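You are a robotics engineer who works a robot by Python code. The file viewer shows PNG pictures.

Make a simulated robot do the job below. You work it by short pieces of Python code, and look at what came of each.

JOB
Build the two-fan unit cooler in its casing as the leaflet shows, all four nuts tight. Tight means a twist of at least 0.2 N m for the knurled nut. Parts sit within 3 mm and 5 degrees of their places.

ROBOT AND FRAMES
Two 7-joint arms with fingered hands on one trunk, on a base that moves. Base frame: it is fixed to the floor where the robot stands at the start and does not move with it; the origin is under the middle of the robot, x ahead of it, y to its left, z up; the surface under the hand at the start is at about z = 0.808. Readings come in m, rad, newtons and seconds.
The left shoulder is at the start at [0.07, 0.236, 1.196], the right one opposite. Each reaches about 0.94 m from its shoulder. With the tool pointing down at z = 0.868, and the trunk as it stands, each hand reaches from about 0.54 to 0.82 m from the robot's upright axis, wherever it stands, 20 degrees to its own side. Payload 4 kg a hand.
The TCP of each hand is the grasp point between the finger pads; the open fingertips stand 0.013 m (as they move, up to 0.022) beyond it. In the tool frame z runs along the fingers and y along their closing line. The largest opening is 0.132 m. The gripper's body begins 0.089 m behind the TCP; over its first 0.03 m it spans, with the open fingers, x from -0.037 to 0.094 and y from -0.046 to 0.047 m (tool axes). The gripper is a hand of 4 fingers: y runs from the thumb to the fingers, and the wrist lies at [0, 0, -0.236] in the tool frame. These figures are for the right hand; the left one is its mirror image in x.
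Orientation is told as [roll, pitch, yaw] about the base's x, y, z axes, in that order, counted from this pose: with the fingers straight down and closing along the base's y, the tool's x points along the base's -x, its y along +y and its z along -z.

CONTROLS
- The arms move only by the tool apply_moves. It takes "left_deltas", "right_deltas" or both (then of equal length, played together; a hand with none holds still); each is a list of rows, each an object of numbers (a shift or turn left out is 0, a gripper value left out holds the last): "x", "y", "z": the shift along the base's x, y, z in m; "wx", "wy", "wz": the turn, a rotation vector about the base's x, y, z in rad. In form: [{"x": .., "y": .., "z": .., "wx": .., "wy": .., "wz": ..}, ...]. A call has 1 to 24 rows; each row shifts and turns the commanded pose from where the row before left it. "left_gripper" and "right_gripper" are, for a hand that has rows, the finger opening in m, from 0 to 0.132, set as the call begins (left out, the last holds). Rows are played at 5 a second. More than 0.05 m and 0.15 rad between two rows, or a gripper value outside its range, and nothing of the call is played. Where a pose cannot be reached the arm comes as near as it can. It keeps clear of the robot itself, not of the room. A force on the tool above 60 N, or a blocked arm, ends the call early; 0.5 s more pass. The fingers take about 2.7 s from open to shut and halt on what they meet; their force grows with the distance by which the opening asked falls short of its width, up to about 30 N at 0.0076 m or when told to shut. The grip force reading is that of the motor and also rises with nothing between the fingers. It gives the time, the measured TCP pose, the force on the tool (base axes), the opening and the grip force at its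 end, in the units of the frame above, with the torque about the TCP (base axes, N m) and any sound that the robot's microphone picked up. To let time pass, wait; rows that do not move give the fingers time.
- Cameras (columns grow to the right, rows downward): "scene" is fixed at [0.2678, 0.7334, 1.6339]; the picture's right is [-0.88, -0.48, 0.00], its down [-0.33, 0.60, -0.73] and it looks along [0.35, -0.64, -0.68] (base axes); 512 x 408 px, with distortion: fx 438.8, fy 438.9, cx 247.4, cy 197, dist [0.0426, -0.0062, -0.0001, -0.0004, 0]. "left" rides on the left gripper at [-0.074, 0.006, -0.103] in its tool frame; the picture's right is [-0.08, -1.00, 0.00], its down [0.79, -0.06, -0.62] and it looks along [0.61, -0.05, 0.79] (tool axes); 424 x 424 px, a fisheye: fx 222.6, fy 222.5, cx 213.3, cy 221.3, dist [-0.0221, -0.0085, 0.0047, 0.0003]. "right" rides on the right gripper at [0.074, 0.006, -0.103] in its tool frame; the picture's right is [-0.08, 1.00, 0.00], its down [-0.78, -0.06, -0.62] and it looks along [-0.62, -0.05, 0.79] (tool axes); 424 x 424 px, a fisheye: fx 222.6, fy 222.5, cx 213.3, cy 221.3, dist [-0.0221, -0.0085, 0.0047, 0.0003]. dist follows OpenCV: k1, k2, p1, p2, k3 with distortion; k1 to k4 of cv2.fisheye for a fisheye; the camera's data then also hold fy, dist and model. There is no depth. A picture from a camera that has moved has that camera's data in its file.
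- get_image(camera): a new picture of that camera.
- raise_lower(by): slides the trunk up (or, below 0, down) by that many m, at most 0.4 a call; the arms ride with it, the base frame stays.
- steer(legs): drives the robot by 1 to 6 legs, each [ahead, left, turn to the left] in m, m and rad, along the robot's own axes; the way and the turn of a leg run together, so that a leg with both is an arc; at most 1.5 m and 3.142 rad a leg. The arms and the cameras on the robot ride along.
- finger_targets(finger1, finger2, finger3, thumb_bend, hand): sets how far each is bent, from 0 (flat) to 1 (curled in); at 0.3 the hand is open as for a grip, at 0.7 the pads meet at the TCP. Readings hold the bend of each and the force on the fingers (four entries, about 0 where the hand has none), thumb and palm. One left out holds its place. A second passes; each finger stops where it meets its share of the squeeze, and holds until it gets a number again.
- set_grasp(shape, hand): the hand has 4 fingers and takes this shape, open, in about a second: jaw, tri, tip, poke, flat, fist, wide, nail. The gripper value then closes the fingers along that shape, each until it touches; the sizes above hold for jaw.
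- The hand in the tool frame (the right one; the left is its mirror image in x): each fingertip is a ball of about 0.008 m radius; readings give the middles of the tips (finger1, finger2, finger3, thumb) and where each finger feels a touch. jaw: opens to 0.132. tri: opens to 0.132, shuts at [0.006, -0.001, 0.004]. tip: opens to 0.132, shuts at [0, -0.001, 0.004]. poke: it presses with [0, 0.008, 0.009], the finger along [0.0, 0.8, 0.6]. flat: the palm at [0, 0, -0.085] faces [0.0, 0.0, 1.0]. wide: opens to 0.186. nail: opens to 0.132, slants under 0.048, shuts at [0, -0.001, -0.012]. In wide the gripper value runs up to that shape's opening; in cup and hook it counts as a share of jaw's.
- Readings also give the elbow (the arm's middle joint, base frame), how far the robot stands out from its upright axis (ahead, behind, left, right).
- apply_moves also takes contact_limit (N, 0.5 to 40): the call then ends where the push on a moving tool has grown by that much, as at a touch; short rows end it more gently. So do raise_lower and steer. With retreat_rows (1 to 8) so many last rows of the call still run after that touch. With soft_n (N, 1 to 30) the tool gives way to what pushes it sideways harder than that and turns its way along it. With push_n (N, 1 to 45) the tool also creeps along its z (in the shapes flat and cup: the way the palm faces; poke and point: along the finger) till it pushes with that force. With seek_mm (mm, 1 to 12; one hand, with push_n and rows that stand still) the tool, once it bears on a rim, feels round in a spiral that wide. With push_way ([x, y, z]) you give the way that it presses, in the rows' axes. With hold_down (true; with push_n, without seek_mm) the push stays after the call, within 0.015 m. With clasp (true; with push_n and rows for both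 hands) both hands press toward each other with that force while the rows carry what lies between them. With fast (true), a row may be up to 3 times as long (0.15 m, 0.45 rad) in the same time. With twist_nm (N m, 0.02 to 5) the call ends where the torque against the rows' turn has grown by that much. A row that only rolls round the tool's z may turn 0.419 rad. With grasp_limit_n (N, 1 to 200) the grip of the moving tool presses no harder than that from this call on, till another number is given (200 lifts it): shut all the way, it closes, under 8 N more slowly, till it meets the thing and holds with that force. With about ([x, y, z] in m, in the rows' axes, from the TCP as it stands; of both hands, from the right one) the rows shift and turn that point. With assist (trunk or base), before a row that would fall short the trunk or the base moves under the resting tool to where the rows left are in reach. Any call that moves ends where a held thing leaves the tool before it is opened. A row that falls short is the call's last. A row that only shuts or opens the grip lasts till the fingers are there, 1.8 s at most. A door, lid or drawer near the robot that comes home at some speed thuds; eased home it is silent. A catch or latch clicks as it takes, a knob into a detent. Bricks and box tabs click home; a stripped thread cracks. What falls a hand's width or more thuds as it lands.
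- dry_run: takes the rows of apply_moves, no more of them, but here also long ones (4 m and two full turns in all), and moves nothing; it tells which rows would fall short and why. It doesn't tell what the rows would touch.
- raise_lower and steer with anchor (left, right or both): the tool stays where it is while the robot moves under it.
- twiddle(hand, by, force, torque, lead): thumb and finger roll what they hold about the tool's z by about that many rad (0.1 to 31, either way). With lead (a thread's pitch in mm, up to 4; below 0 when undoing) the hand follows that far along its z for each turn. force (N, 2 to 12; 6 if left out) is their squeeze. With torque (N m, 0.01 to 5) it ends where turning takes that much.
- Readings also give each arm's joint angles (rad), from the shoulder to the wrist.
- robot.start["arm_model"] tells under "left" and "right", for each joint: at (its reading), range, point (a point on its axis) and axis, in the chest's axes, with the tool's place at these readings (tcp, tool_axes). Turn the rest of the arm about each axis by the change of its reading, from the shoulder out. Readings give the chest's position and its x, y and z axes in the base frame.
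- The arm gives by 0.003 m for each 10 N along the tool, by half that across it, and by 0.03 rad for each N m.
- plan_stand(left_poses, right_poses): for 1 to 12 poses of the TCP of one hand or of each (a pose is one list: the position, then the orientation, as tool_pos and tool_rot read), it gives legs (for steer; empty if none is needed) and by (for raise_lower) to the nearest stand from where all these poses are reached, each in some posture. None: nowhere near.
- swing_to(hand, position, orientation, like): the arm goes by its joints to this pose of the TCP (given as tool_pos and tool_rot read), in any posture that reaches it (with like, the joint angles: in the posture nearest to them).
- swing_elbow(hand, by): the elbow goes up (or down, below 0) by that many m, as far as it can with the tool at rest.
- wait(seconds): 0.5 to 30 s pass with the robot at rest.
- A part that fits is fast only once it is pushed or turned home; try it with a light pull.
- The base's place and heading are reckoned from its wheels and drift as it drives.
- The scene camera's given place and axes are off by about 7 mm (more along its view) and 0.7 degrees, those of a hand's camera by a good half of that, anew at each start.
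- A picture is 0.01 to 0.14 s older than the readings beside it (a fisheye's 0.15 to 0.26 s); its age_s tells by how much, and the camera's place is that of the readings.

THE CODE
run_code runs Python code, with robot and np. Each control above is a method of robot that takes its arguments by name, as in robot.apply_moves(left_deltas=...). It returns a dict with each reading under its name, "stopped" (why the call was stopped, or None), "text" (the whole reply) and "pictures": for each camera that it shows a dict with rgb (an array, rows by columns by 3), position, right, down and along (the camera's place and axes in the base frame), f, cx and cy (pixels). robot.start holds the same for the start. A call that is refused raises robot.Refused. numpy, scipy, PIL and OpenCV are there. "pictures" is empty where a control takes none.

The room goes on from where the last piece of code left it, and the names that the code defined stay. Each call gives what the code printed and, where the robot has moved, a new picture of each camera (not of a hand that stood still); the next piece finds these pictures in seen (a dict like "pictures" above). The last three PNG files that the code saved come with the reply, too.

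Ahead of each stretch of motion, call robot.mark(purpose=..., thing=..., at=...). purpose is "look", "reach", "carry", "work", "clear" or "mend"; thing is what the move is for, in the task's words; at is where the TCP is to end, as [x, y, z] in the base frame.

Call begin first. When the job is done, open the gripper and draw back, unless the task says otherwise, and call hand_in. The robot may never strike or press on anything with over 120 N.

Request:
begin()

```text
The code runs in /workdir/runs/start0.
time: 0.0
left_tool_pos: [0.4811, -0.0676, 1.1138]
left_tool_rot: [0.001, 0.001, 0.002]
left_ft_force: [-0.1, -0.1, -0.1]
left_torque: [0.01, 0.0, -0.01]
left_opening: 0.1318
left_gripper_force: 0.1
left_shape: jaw
left_bend: [0.3, 0.3, 0.3, 0.3]
left_finger forces: [0.0, 0.0, 0.0, 0.0, 0.0, 0.0]
left_fingertips: [[-0.0232, 0.0741, 0.0046], [-0.0003, 0.0745, 0.0045], [0.0228, 0.074, 0.0049], [0.0001, -0.076, 0.0032]]
left_joint angles: [2.384, -0.042, -1.936, 1.48, -1.253, 0.843, -1.632]
left_elbow: [0.3153, 0.1926, 1.4386]
right_tool_pos: [0.4094, -0.4778, 1.1021]
right_tool_rot: [0.001, 0.0, -0.001]
right_ft_force: [-0.7, -0.1, -0.2]
right_torque: [-0.03, -0.01, -0.04]
right_opening: 0.132
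right_gripper_force: 0.0
right_shape: jaw
right_bend: [0.3, 0.3, 0.3, 0.3]
right_finger forces: [0.0, 0.0, 0.0, 0.0, 0.1, 0.1]
right_fingertips: [[0.0234, 0.0744, 0.0053], [0.0003, 0.074, 0.0048], [-0.0227, 0.0744, 0.0052], [0.0, -0.0754, 0.0047]]
right_joint angles: [-0.056, 2.244, 0.175, 1.878, -1.428, 0.665, 0.438]
right_elbow: [0.1145, -0.5015, 1.4155]
trunk travel left (down, up): [-0.675, 0.265]
robot x, y, heading: [-0.0001, 0.0014, 0.002]
stands out: [0.581, 0.288, 0.296, 0.588]
chest position: [0.0036, -0.0015, 1.195]
chest axes: [[1.0, 0.0, -0.0028], [0.0, 1.0, 0.0019], [0.0028, -0.0019, 1.0]]
at 0 s; pictures: scene, right, left
```

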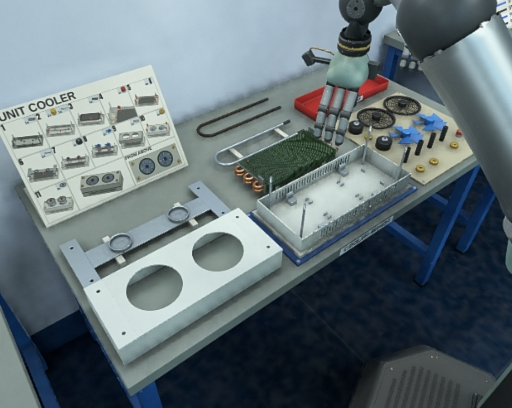

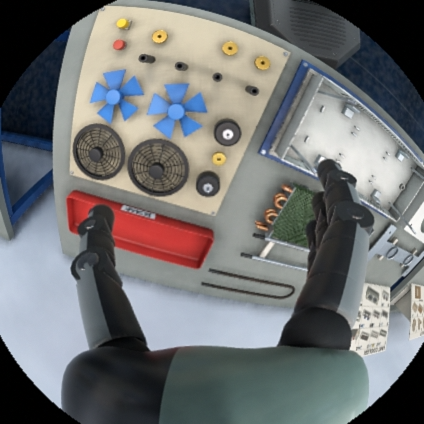

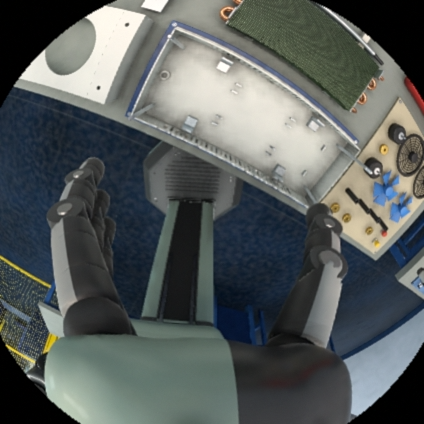

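```python
import numpy as np, cv2, os
from PIL import Image
print(os.getcwd())
print(robot.start.keys())
pics=robot.start['pictures']
for k,v in pics.items():
    print(k,{kk:(vv if kk!='rgb' else vv.shape) for kk,vv in v.items()})
def up(img,box=None,s=4,name='a.png'):
    im=Image.fromarray(np.asarray(img).astype(np.uint8))
    if box: im=im.crop(box)
    im=im.resize((im.width*s,im.height*s),Image.LANCZOS)
    im.save(name); return name
up(pics['scene']['rgb'],(0,55,200,235),6,'leaf.png')
up(pics['scene']['rgb'],None,3,'scene.png')
print(robot.start['arm_model'])
print([m for m in dir(robot) if not m.startswith('_')])
```

```text
/workdir/runs/start0
dict_keys(['stopped', 'text', 'time', 'left_tool_pos', 'left_tool_rot', 'left_ft_force', 'left_torque', 'left_opening', 'left_gripper_force', 'left_shape', 'left_bend', 'left_finger forces', 'left_fingertips', 'left_joint angles', 'left_elbow', 'right_tool_pos', 'right_tool_rot', 'right_ft_force', 'right_torque', 'right_opening', 'right_gripper_force', 'right_shape', 'right_bend', 'right_finger forces', 'right_fingertips', 'right_joint angles', 'right_elbow', 'trunk travel left (down, up)', 'robot x, y, heading', 'stands out', 'chest position', 'chest axes', 'pictures', 'arm_model'])
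scene {'position': array([0.2678, 0.7334, 1.6339]), 'right': array([-0.8786, -0.4775,  0.    ]), 'down': array([-0.3253,  0.5985, -0.7321]), 'along': array([ 0.3496, -0.6433, -0.6812]), 'f': 438.8, 'cx': 247.4, 'cy': 197.0, 'fy': 438.9, 'dist': array([ 0.0426, -0.0062, -0.0001, -0.0004,  0.    ]), 'model': 'radial', 'age_s': 0.05, 'rgb': (408, 512, 3)}
right {'position': array([ 0.3362, -0.4711,  1.2045]), 'right': array([7.69e-02, 9.97e-01, 9.00e-04]), 'down': array([ 0.7852, -0.0611,  0.6162]), 'along': array([ 0.6144, -0.0467, -0.7875]), 'f': 222.6, 'cx': 213.3, 'cy': 221.3, 'fy': 222.5, 'dist': array([-0.0221, -0.0085,  0.0047,  0.0003]), 'model': 'fisheye', 'age_s': 0.199, 'rgb': (424, 424, 3)}
left {'position': array([ 0.5551, -0.0606,  1.2187]), 'right': array([ 0.0779, -0.997 , -0.0018]), 'down': array([-0.7844, -0.0623,  0.6171]), 'along': array([-0.6153, -0.0467, -0.787 ]), 'f': 222.6, 'cx': 213.3, 'cy': 221.3, 'fy': 222.5, 'dist': array([-0.0221, -0.0085,  0.0047,  0.0003]), 'model': 'fisheye', 'age_s': 0.227, 'rgb': (424, 424, 3)}
{'left': {'at': [2.38395, -0.04259, -1.9347, 1.48056, -1.25245, 0.84247, -1.63258], 'range': [[-1.15192, 2.96706], [-0.40143, 2.56563], [-2.56563, 2.56563], [0.03491, 2.51327], [-1.46608, 1.46608], [-2.00713, 2.00713], [-3.00197, 3.00197]], 'point': [[0.0666, 0.1646, 0.0001], [0.0666, 0.2378, 0.0], [0.138, 0.2335, 0.0758], [0.3117, 0.1942, 0.2443], [0.4145, -0.0662, 0.2105], [0.4732, -0.0627, 0.1586], [0.4734, -0.0628, 0.1036]], 'axis': [[0.0, -1.0, 0.0019], [-0.7283, 0.0013, 0.6852], [-0.6846, 0.0412, -0.7278], [0.691, 0.3544, -0.63], [-0.6609, -0.0432, -0.7492], [-0.0617, 0.9981, -0.003], [-0.0046, 0.0028, 1.0]], 'slides': [False, False, False, False, False, False, False], 'tcp': [0.4742, -0.0633, -0.0778], 'tool_axes': [[-1.0, 0.0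, -0.0046], [0.0, 1.0, -0.0028], [0.0046, -0.0028, -1.0]]}, 'right': {'at': [-0.0555, 2.24519, 0.17471, 1.87763, -1.42716, 0.66567, 0.43773], 'range': [[-1.15192, 2.96706], [-0.40143, 2.56563], [-2.56563, 2.56563], [0.03491, 2.51327], [-1.46608, 1.46608], [-2.00713, 2.00713], [-3.00197, 3.00197]], 'point': [[0.0666, -0.1599, 0.0008], [0.0666, -0.2332, 0.0009], [0.07, -0.3144, 0.0661], [0.1091, -0.5006, 0.2207], [0.3813, -0.4279, 0.2096], [0.4021, -0.472, 0.1481], [0.4024, -0.4722, 0.0931]], 'axis': [[0.0, -1.0, 0.0019], [-0.9986, 0.0001, 0.0526], [0.0328, -0.7798, 0.6251], [-0.1332, 0.6165, 0.776], [0.3304, -0.7106, 0.6212], [0.9057, 0.4239, 0.0031], [0.0048, -0.0029, -1.0]], 'slides': [False, False, False, False, False, False, False], 'tcp': [0.4032, -0.4727, -0.0882], 'tool_axes': [[-1.0, 0.0, -0.0048], [0.0, 1.0, -0.0029], [0.0048, -0.0029, -1.0]]}}
['Refused', 'start']
at 0 s; pictures: leaf.png, scene.png
```

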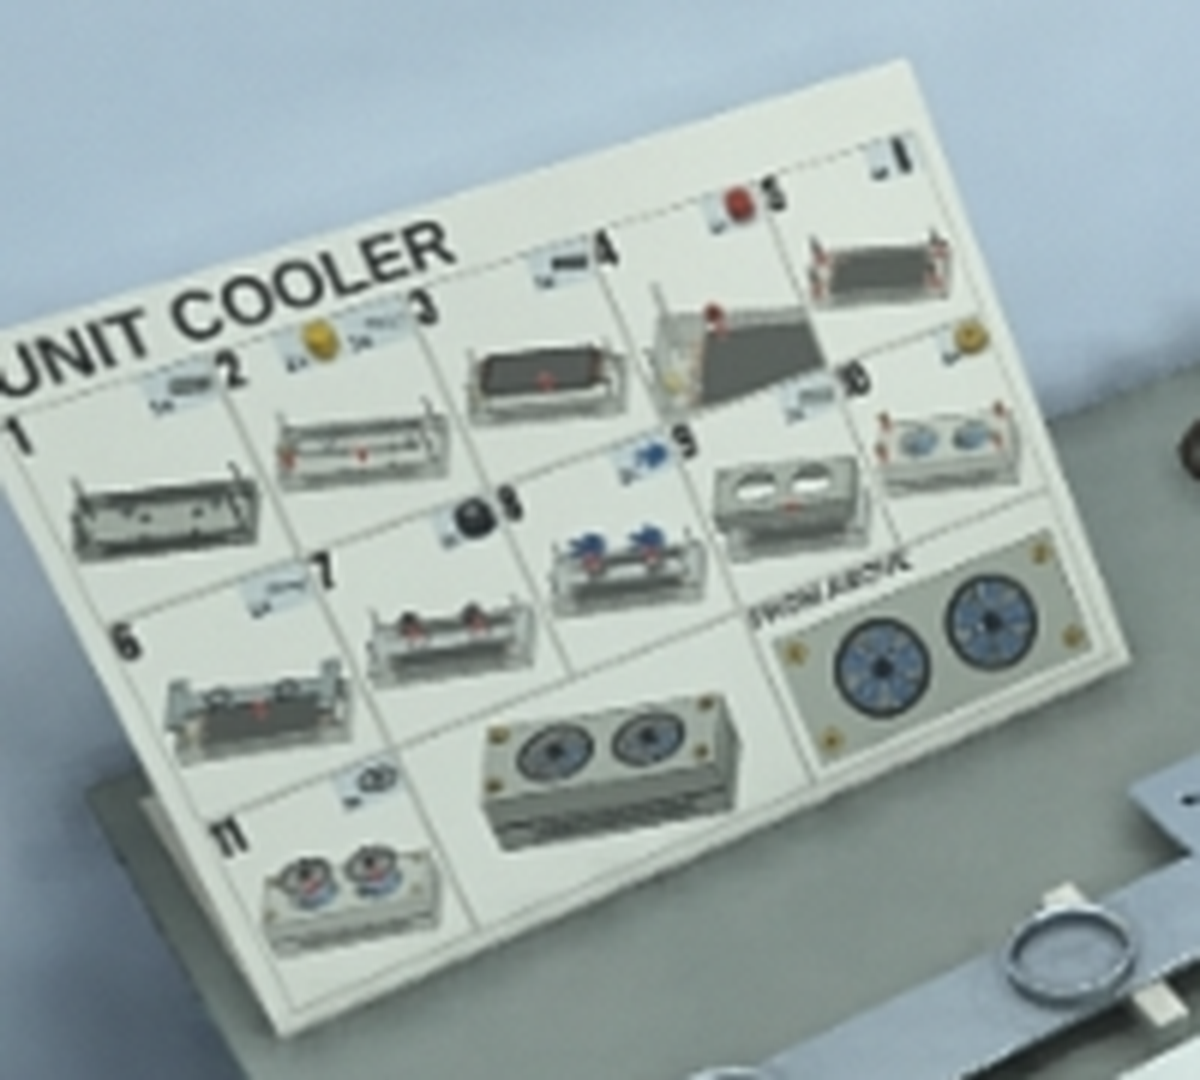

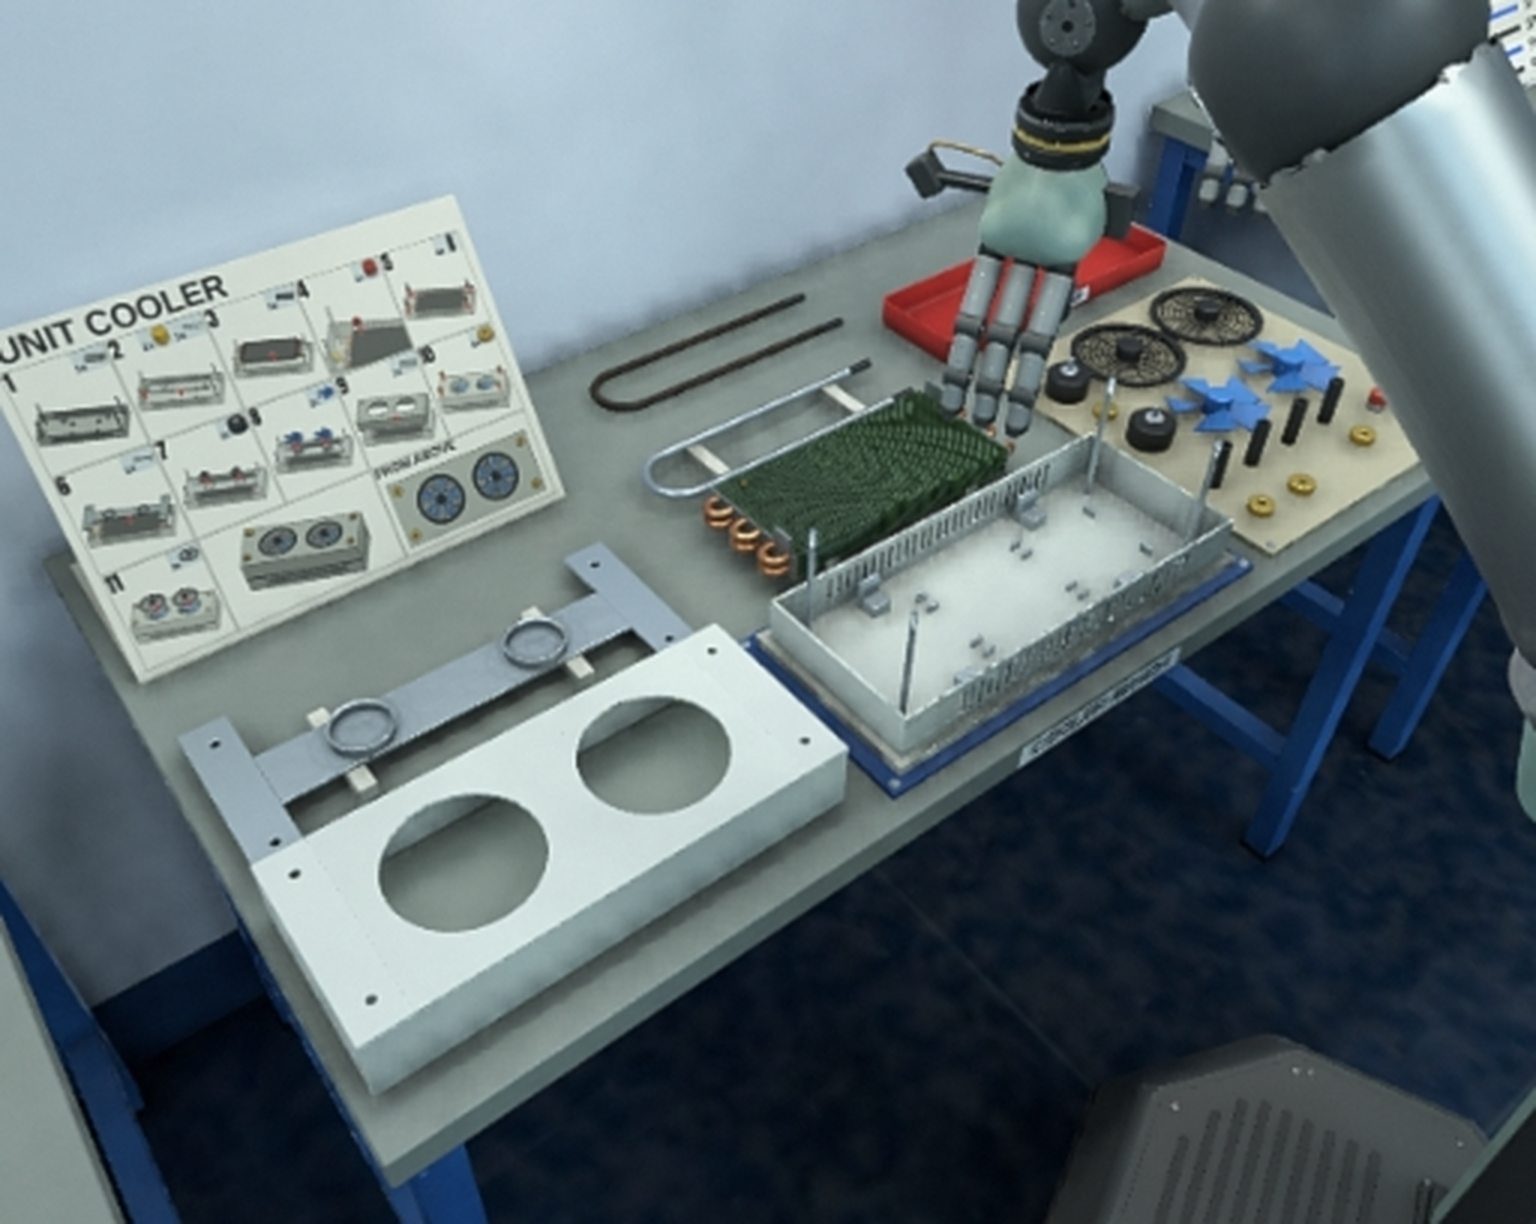

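```python
import time
def grab(cam,n=8):
    acc=None
    for i in range(n):
        r=robot.get_image(camera=cam)
        p=r['pictures'][cam]
        a=np.asarray(p['rgb']).astype(np.float64)
        acc=a if acc is None else acc+a
    q=dict(p); q['rgb']=acc/n
    return q
def proj(p,P):
    P=np.atleast_2d(np.asarray(P,float))
    d=P-np.asarray(p['position'])
    x=d@p['right'];y=d@p['down'];z=d@p['along']
    k=p['dist']
    if p['model']=='fisheye':
        r=np.hypot(x,y);th=np.arctan2(r,z)
        td=th*(1+k[0]*th**2+k[1]*th**4+k[2]*th**6+k[3]*th**8)
        s=td/np.maximum(r,1e-12)
        return np.stack([p['cx']+p['f']*x*s,p['cy']+p['fy']*y*s],-1)
    a=x/z;b=y/z;r2=a*a+b*b
    g=1+k[0]*r2+k[1]*r2**2+k[4]*r2**3
    xa=a*g+2*k[2]*a*b+k[3]*(r2+2*a*a); ya=b*g+k[2]*(r2+2*b*b)+2*k[3]*a*b
    return np.stack([p['cx']+p['f']*xa,p['cy']+p['fy']*ya],-1)
def ray(p,uv):
    uv=np.atleast_2d(np.asarray(uv,float))
    K=np.array([[p['f'],0,p['cx']],[0,p['fy'],p['cy']],[0,0,1]])
    k=p['dist']
    if p['model']=='fisheye':
        x=(uv[:,0]-p['cx'])/p['f'];y=(uv[:,1]-p['cy'])/p['fy']
        td=np.hypot(x,y);th=td.copy()
        for i in range(20):
            f=th*(1+k[0]*th**2+k[1]*th**4+k[2]*th**6+k[3]*th**8)-td
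            df=1+3*k[0]*th**2+5*k[1]*th**4+7*k[2]*th**6+9*k[3]*th**8
            th-=f/df
        s=np.sin(th)/np.maximum(td,1e-12)
        c=np.stack([x*s,y*s,np.cos(th)],-1)
    else:
        n=cv2.undistortPoints(uv.reshape(-1,1,2),K,np.asarray(k)).reshape(-1,2)
        c=np.concatenate([n,np.ones((len(n),1))],1)
    R=np.stack([p['right'],p['down'],p['along']])
    d=c@R
    return d/np.linalg.norm(d,axis=1,keepdims=True)
def onz(p,uv,z):
    d=ray(p,uv);o=np.asarray(p['position'])
    t=(z-o[2])/d[:,2]
    return o+d*t[:,None]
def tri(obs):
    A=np.zeros((3,3));b=np.zeros(3)
    for p,uv in obs:
        d=ray(p,uv)[0];o=np.asarray(p['position'])
        M=np.eye(3)-np.outer(d,d);A+=M;b+=M@o
    X=np.linalg.solve(A,b)
    return X,[np.round(proj(p,X)[0]-np.asarray(uv),2) for p,uv in obs]
def ortho(p,x0,x1,y0,y1,z,res=0.0005,name=None,grid=0.05,gain=1.0,gamma=1.0):
    # picture: up = +x, left = +y
    xs=np.arange(x1,x0,-res);ys=np.arange(y1,y0,-res)
    X,Y=np.meshgrid(xs,ys,indexing='ij')
    P=np.stack([X.ravel(),Y.ravel(),np.full(X.size,z)],1)
    uv=proj(p,P).reshape(len(xs),len(ys),2).astype(np.float32)
    im=cv2.remap(np.asarray(p['rgb']).astype(np.float32),uv[...,0],uv[...,1],cv2.INTER_CUBIC)
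    im=(np.clip(im*gain/255,0,1)**gamma*255).astype(np.uint8)
    im=np.ascontiguousarray(im)
    if grid:
        for gx in np.arange(np.ceil(x0/grid)*grid,x1,grid):
            r=int(round((x1-gx)/res)); 
            cv2.line(im,(0,r),(12,r),(255,255,0),1); cv2.putText(im,'%.3f'%gx,(14,r+4),0,0.42,(255,255,0),1)
            for gy in np.arange(np.ceil(y0/grid)*grid,y1,grid):
                c=int(round((y1-gy)/res)); cv2.drawMarker(im,(c,r),(255,0,255),cv2.MARKER_CROSS,6,1)
        for gy in np.arange(np.ceil(y0/grid)*grid,y1,grid):
            c=int(round((y1-gy)/res)); cv2.line(im,(c,0),(c,12),(255,255,0),1); cv2.putText(im,'%.3f'%gy,(c-20,26),0,0.42,(255,255,0),1)
    if name: Image.fromarray(im).save(name)
    return im
t=time.time()
S0=grab('scene',16);R0=grab('right',10);L0=grab('left',10)
print(time.time()-t)
ortho(S0,0.3,1.05,-0.75,0.65,0.808,0.001,'os.png',0.1)
ortho(R0,0.3,1.0,-0.75,0.15,0.808,0.0006,'or.png',0.05)
ortho(L0,0.3,0.8,-0.55,0.35,0.808,0.0006,'ol.png',0.05)
```

```text
10.403116703033447
at 0 s; pictures: os.png, or.png, ol.png
```

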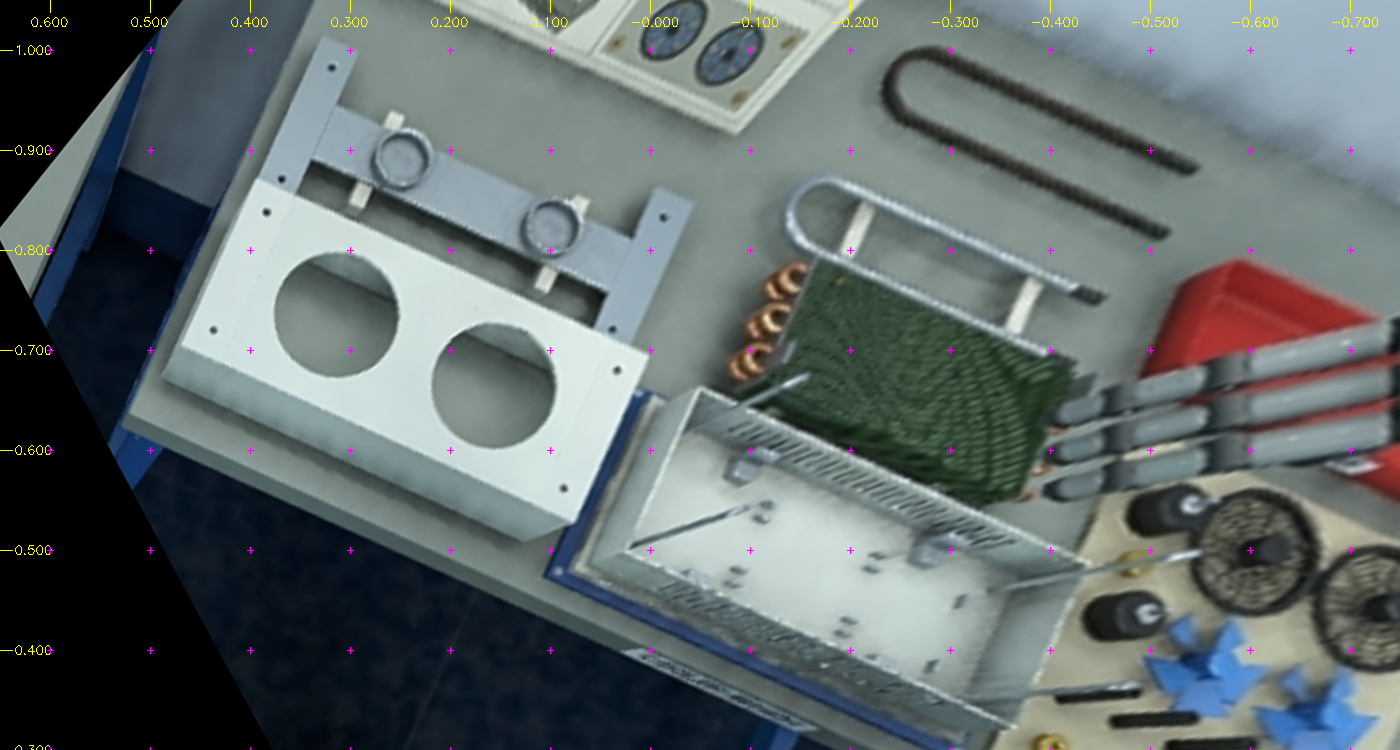

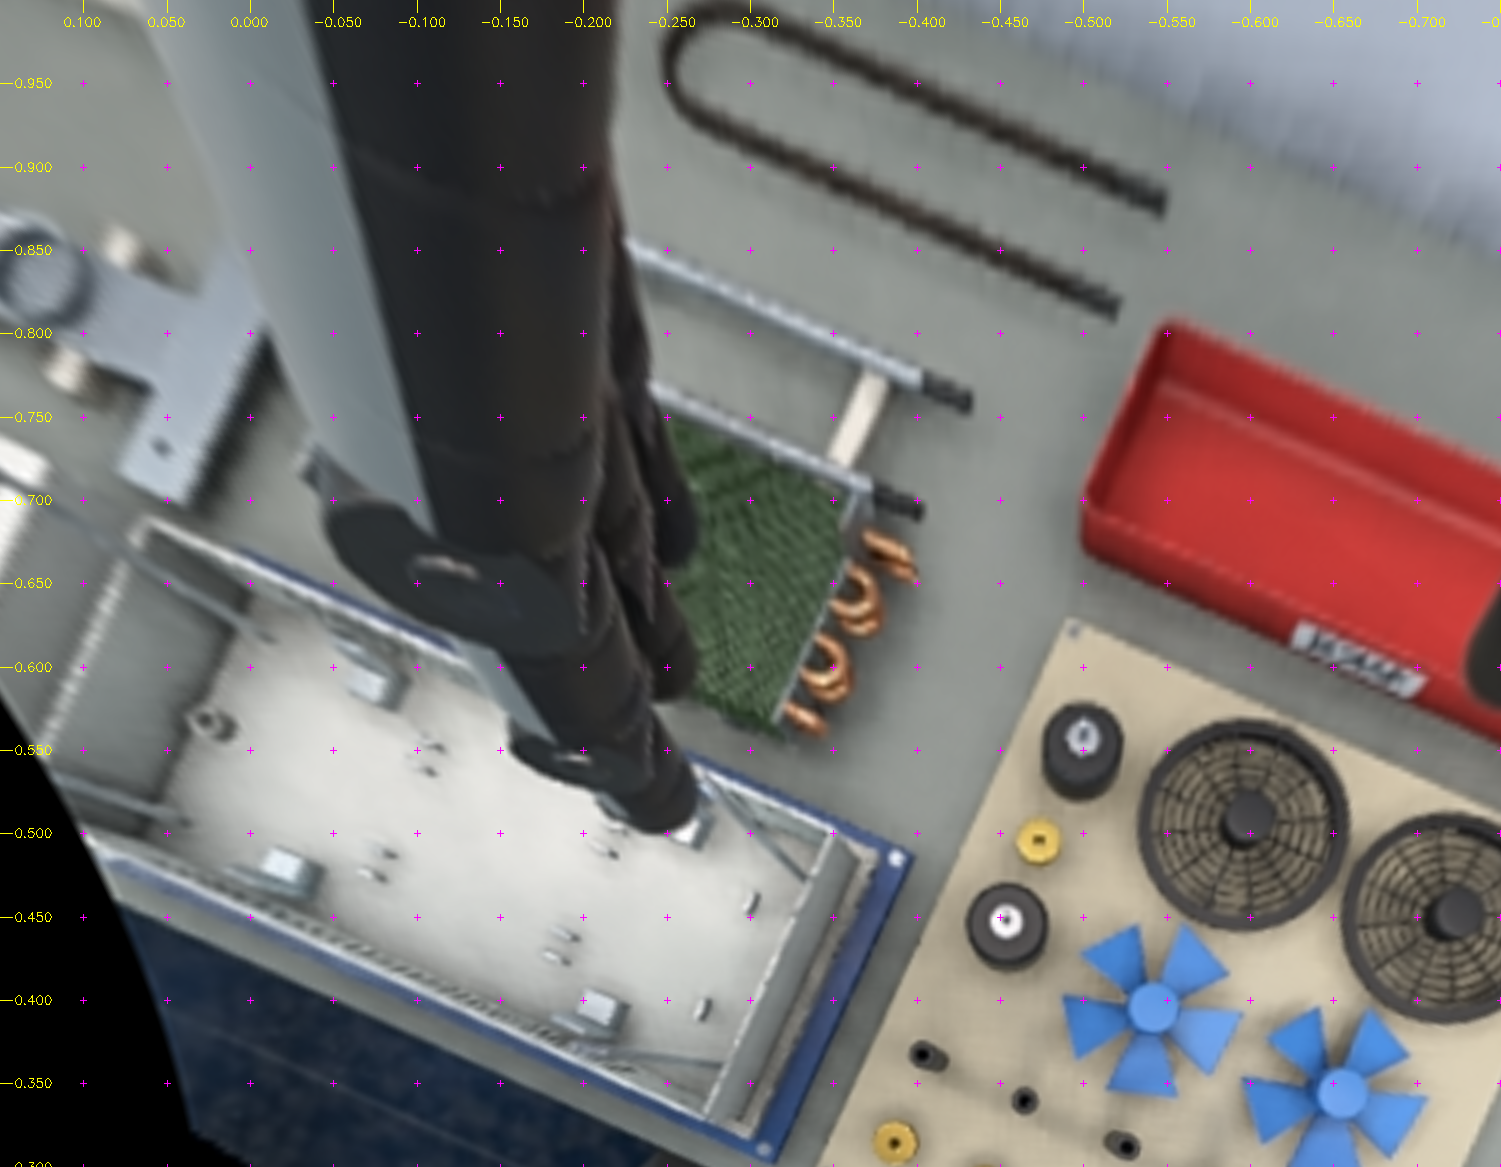

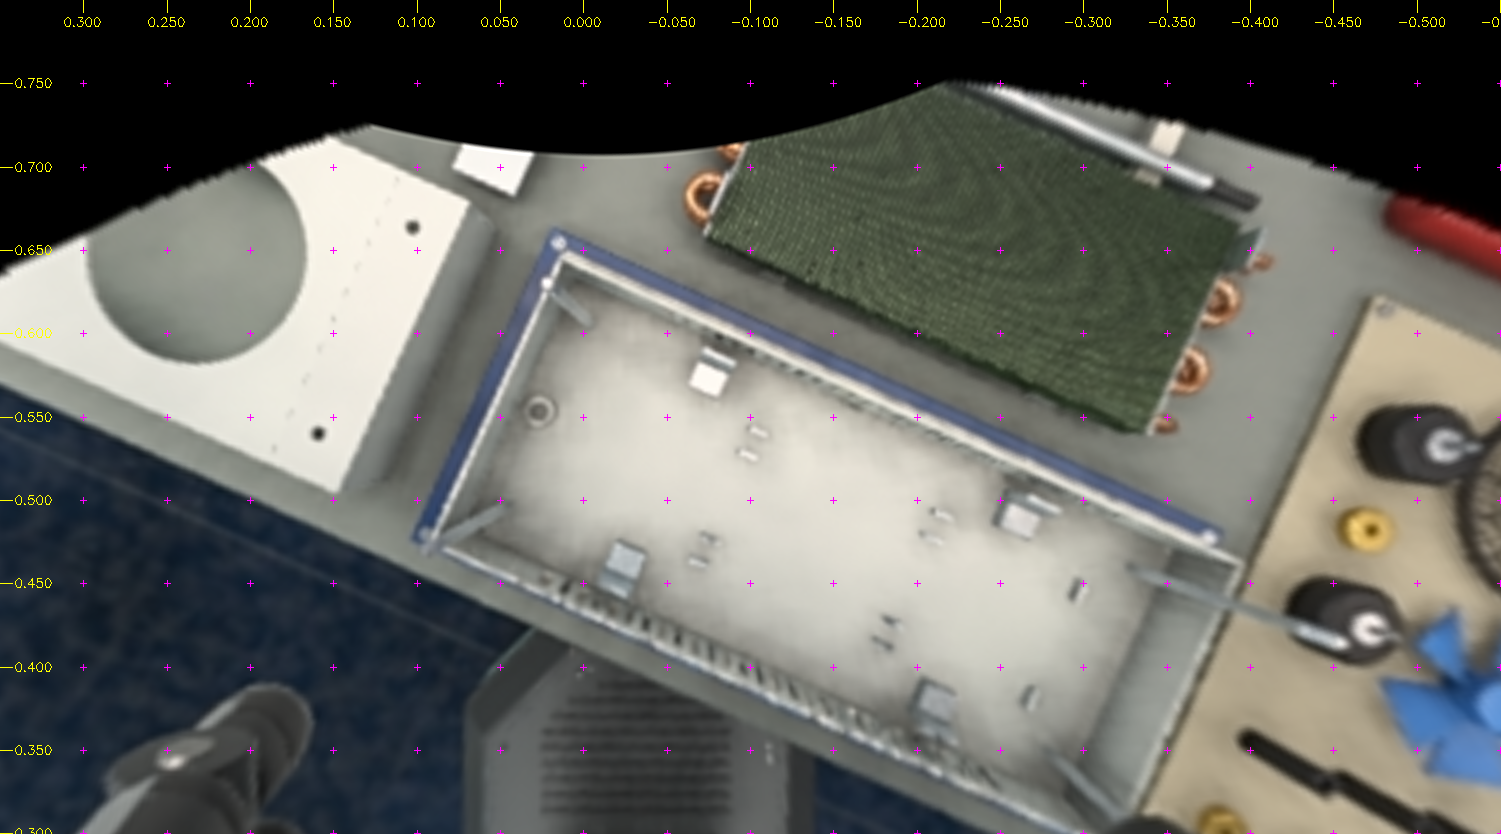

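```python
S1=grab('scene',30)
S0['rgb']=(S0['rgb']*16+S1['rgb']*30)/46
src=np.float32([[-6.2,110.5],[150.8,64.3],[188.3,165.0],[46.5,227.5]])
W,H=1800,1300
M=cv2.getPerspectiveTransform(src,np.float32([[0,0],[W,0],[W,H],[0,H]]))
im=cv2.warpPerspective(S0['rgb'].astype(np.float32),M,(W,H),flags=cv2.INTER_LANCZOS4)
im=np.clip(im,0,255).astype(np.uint8)
Image.fromarray(im).save('leaf.png')
up(np.clip(R0['rgb'],0,255),(50,0,290,300),5,'r.png')
up(np.clip(L0['rgb'],0,255),(110,0,424,270),5,'l.png')
```

```text
at 0 s; pictures: leaf.png, r.png, l.png
```

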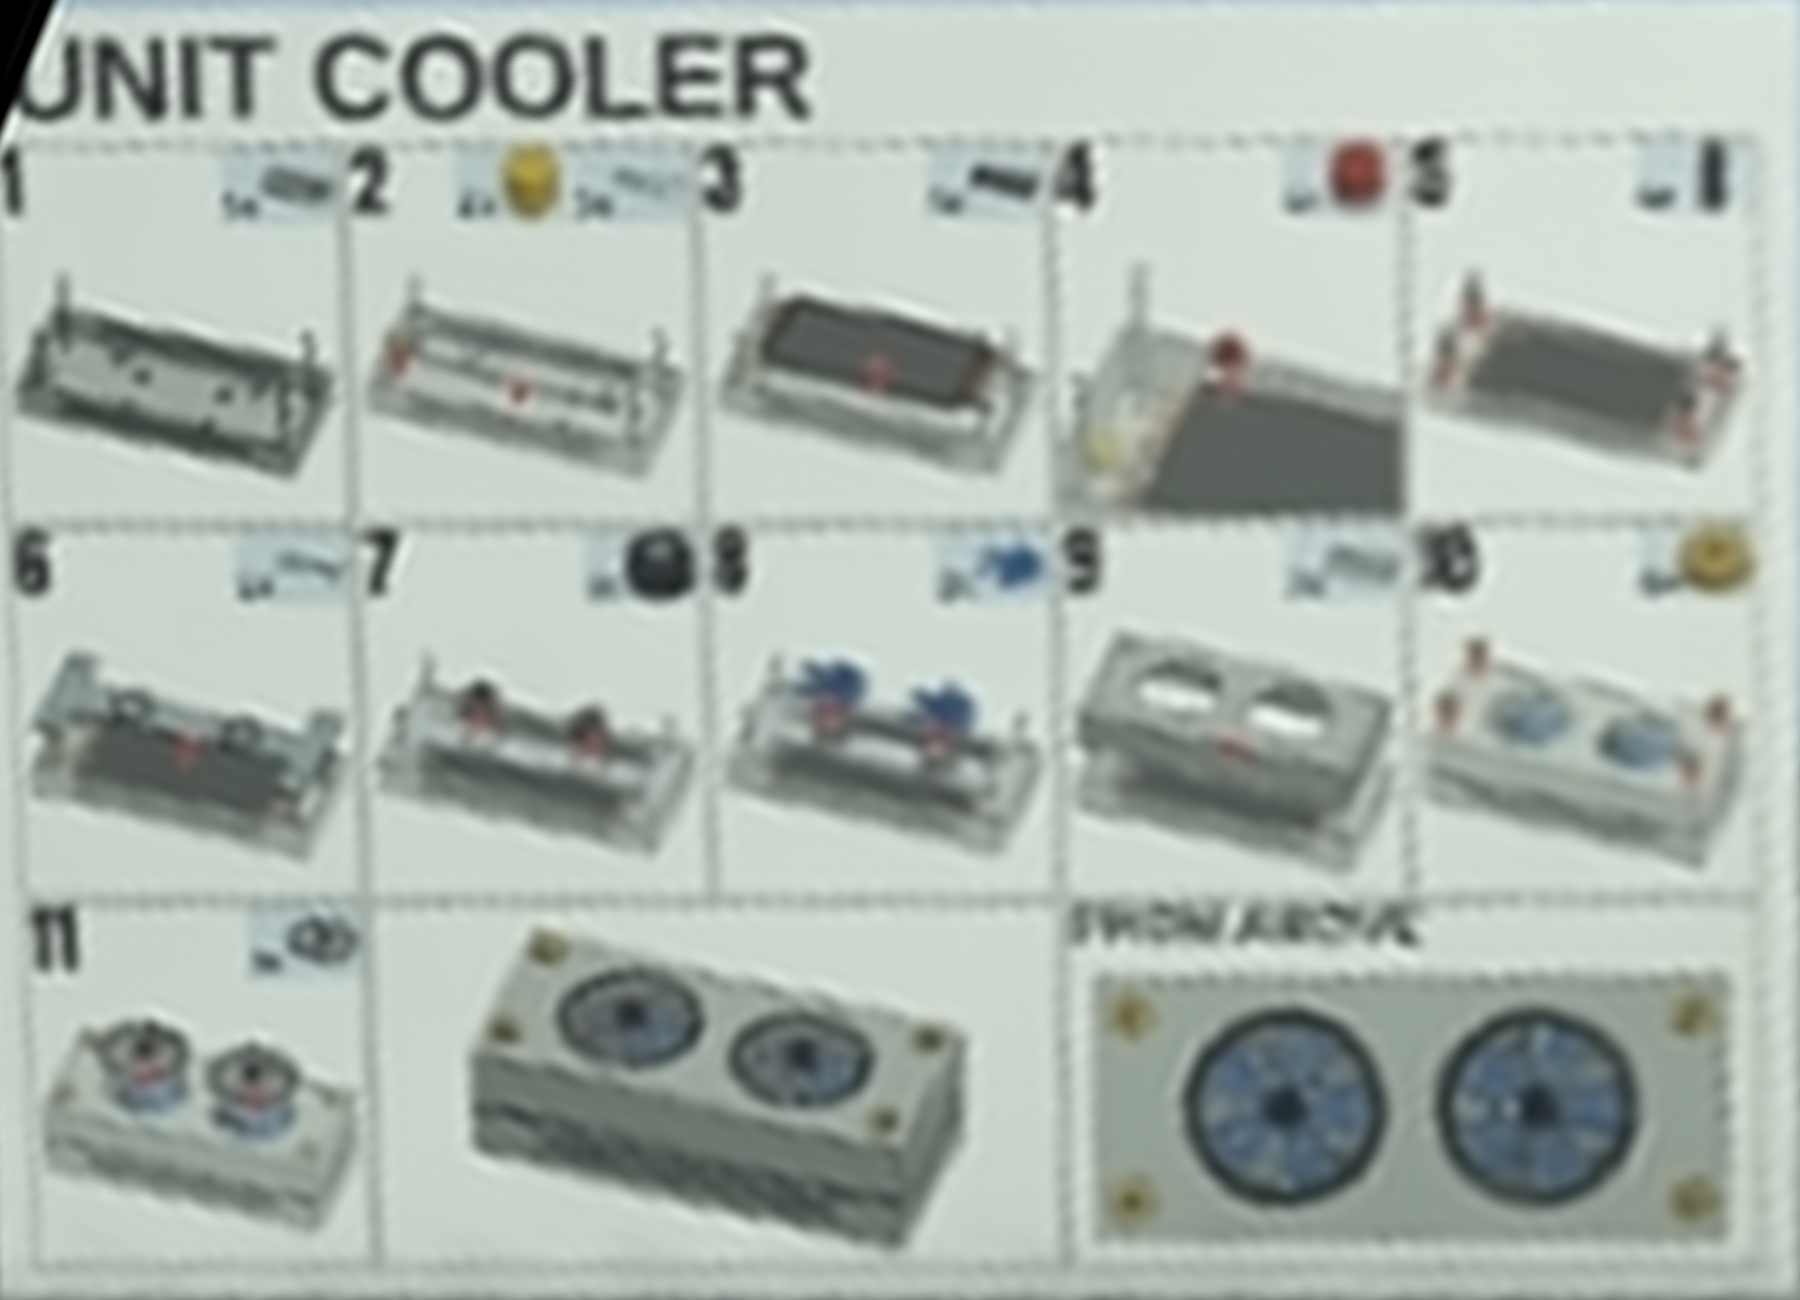

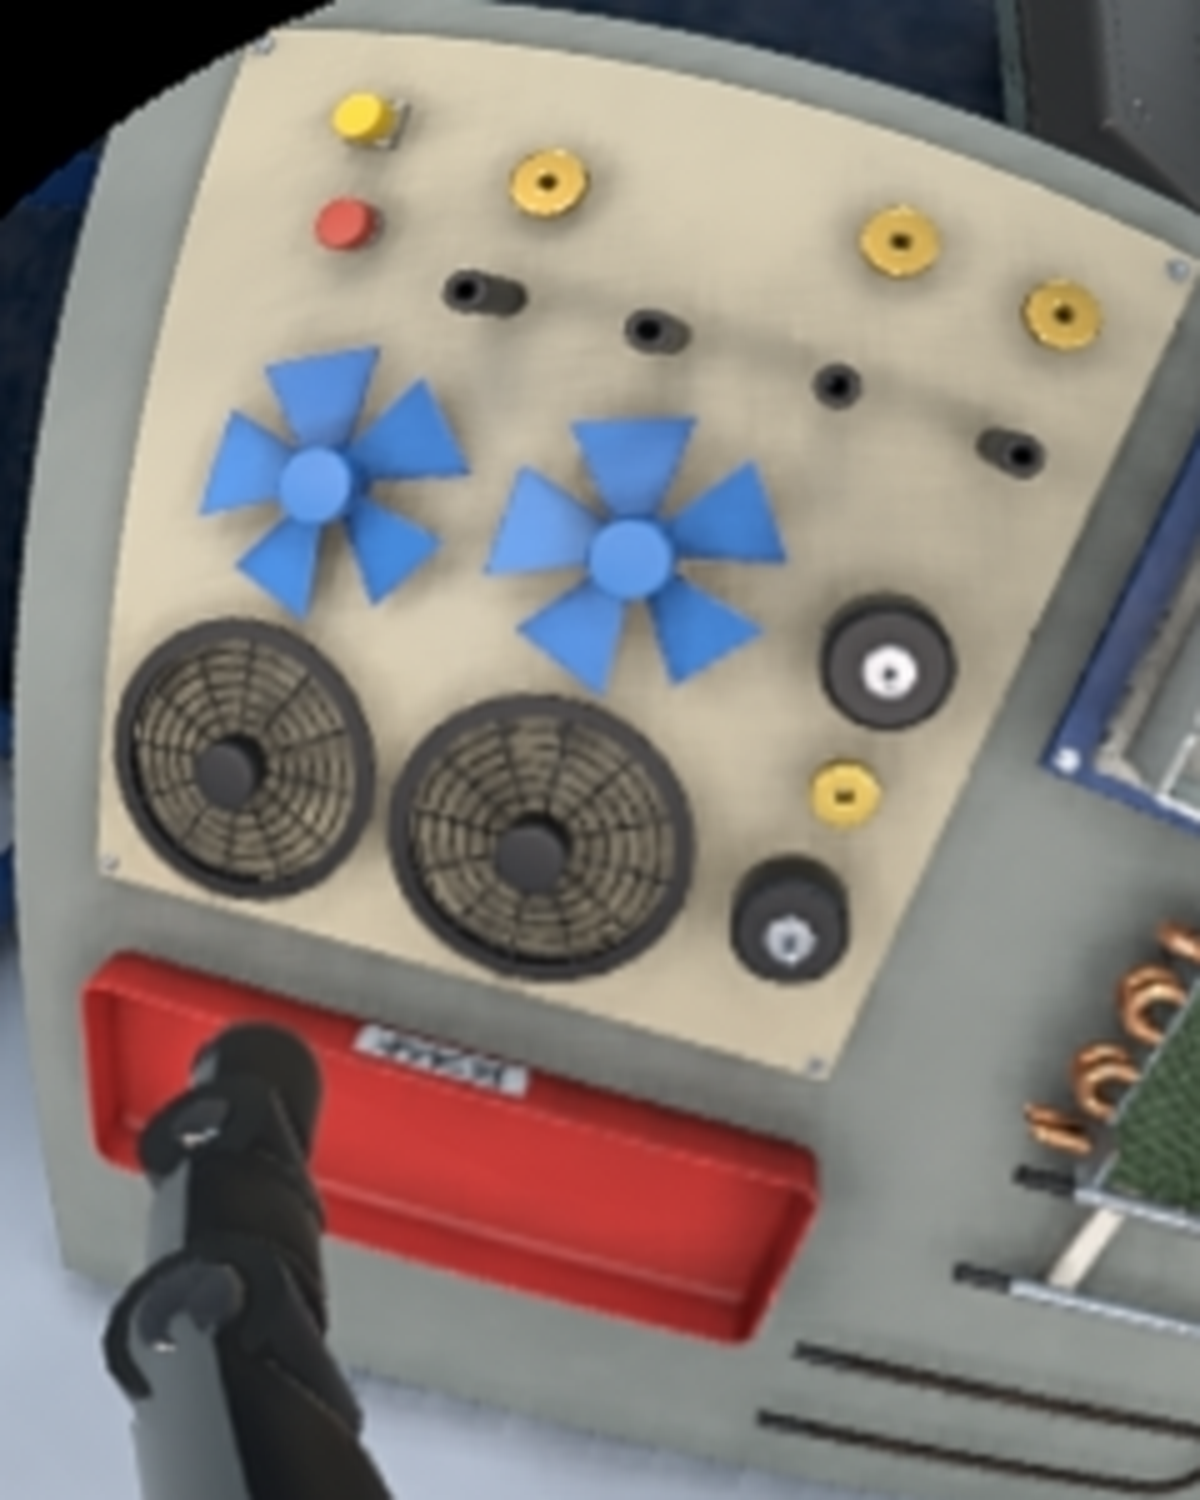

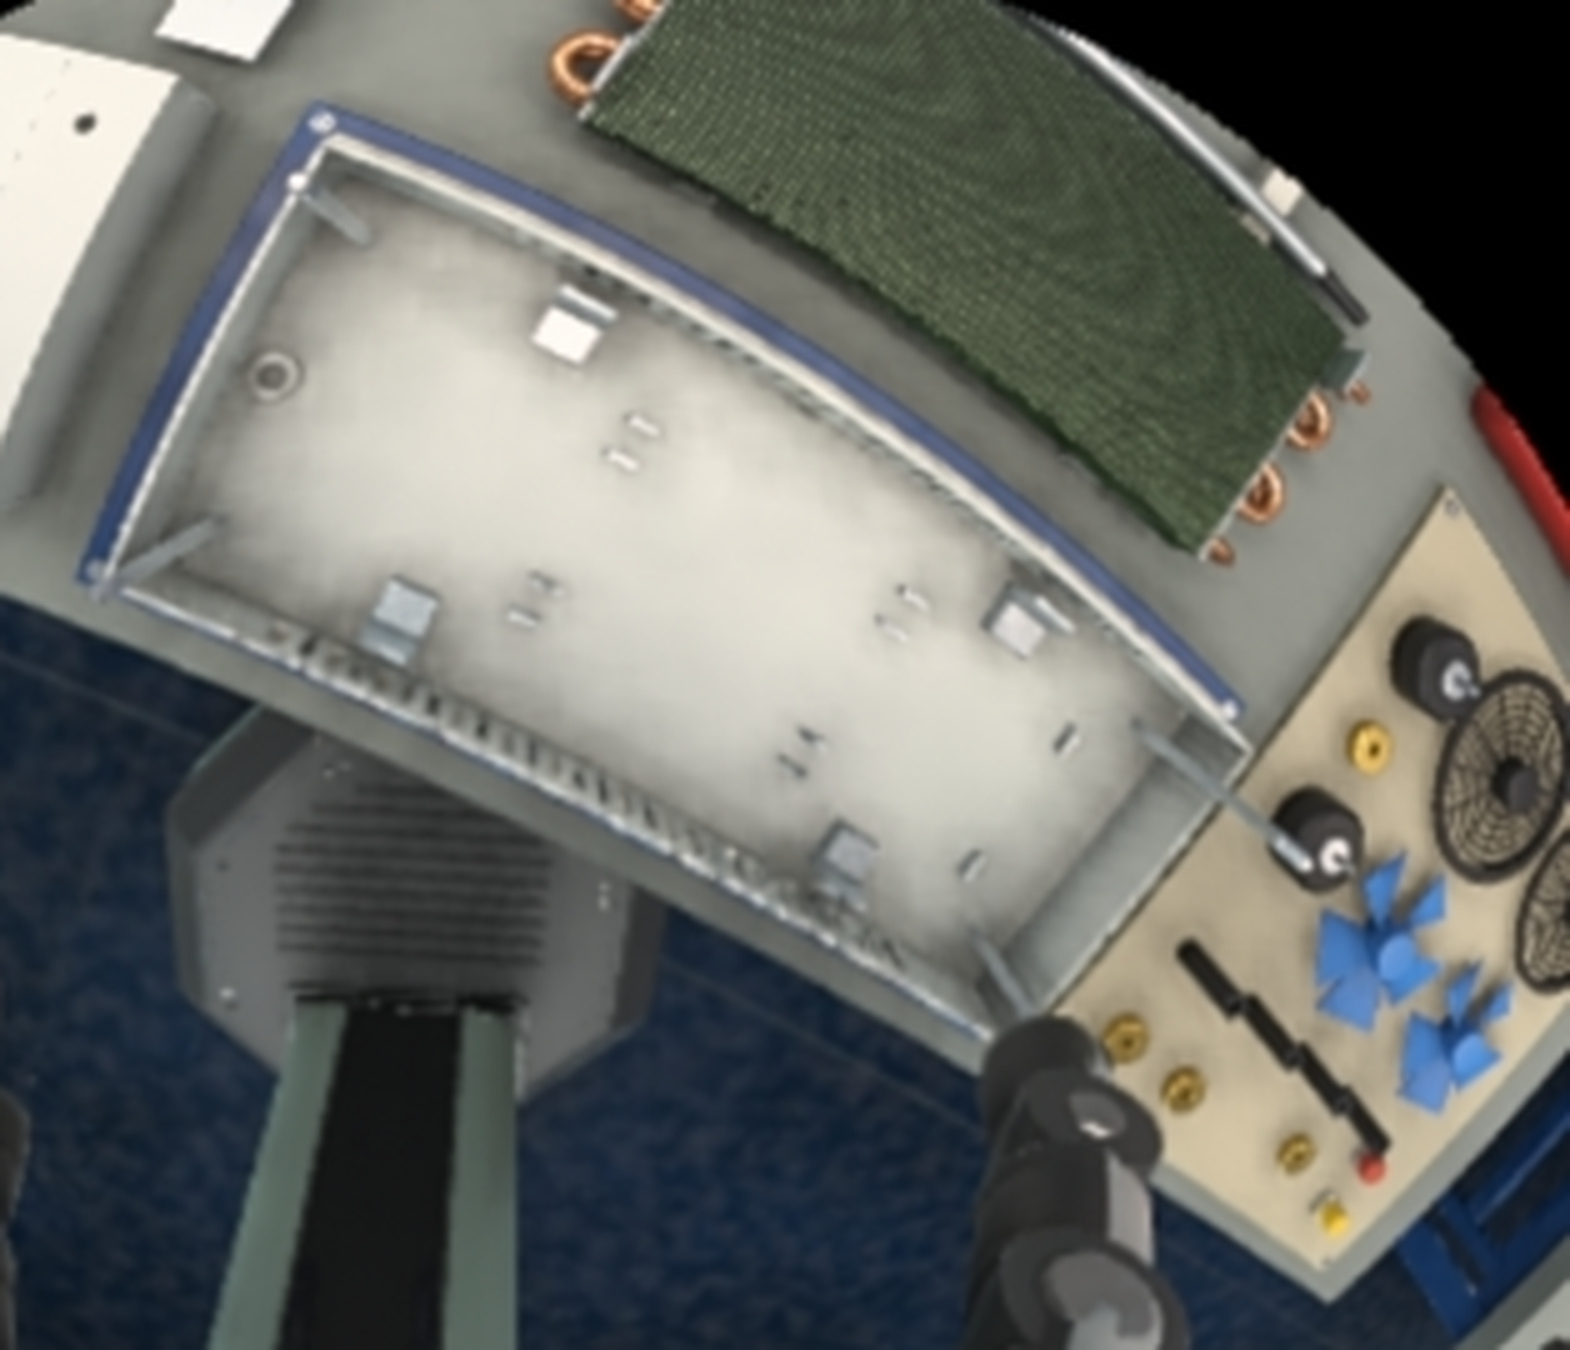

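```python
def zoom(p,box,s=8,name=None,step=10,pts=None,lines=None,gamma=1.0,gain=1.0):
    img=np.asarray(p['rgb'] if isinstance(p,dict) else p).astype(np.float32)
    u0,v0,u1,v1=box
    W=int((u1-u0)*s);H=int((v1-v0)*s)
    uu,vv=np.meshgrid(u0+np.arange(W)/s,v0+np.arange(H)/s)
    im=cv2.remap(img,uu.astype(np.float32),vv.astype(np.float32),cv2.INTER_CUBIC)
    im=np.ascontiguousarray((np.clip(im*gain/255,0,1)**gamma*255).astype(np.uint8))
    if step:
        for u in range(int(np.ceil(u0/step)*step),int(u1),step):
            c=int((u-u0)*s);cv2.line(im,(c,0),(c,8),(255,255,0),1);cv2.putText(im,str(u),(c-12,22),0,0.42,(255,255,0),1)
            for v in range(int(np.ceil(v0/step)*step),int(v1),step):
                cv2.circle(im,(c,int((v-v0)*s)),1,(255,0,255),-1)
        for v in range(int(np.ceil(v0/step)*step),int(v1),step):
            r=int((v-v0)*s);cv2.line(im,(0,r),(8,r),(255,255,0),1);cv2.putText(im,str(v),(10,r+4),0,0.42,(255,255,0),1)
    if pts is not None:
        for q in np.atleast_2d(pts):
            cv2.drawMarker(im,(int(round((q[0]-u0)*s)),int(round((q[1]-v0)*s))),(255,0,0),cv2.MARKER_CROSS,11,1)
    if lines is not None:
        cols=[(0,255,0),(255,0,0),(0,255,255),(255,128,0),(255,0,255),(255,255,0)]
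        for i,L in enumerate(lines):
            col=cols[0]
            if isinstance(L,tuple): L,col=L[0],cols[L[1]]
            q=((np.asarray(L)-[u0,v0])*s*16).round().astype(np.int32)
            cv2.polylines(im,[q],False,col,1,cv2.LINE_AA,4)
    if name: Image.fromarray(im).save(name)
    return im
zoom(S0,(200,90,360,210),10,'a.png',gamma=0.8)
zoom(S0,(240,115,425,275),8,'b.png')
zoom(S0,(335,80,485,190),10,'c.png')
```

```text
at 0 s; pictures: a.png, b.png, c.png
```

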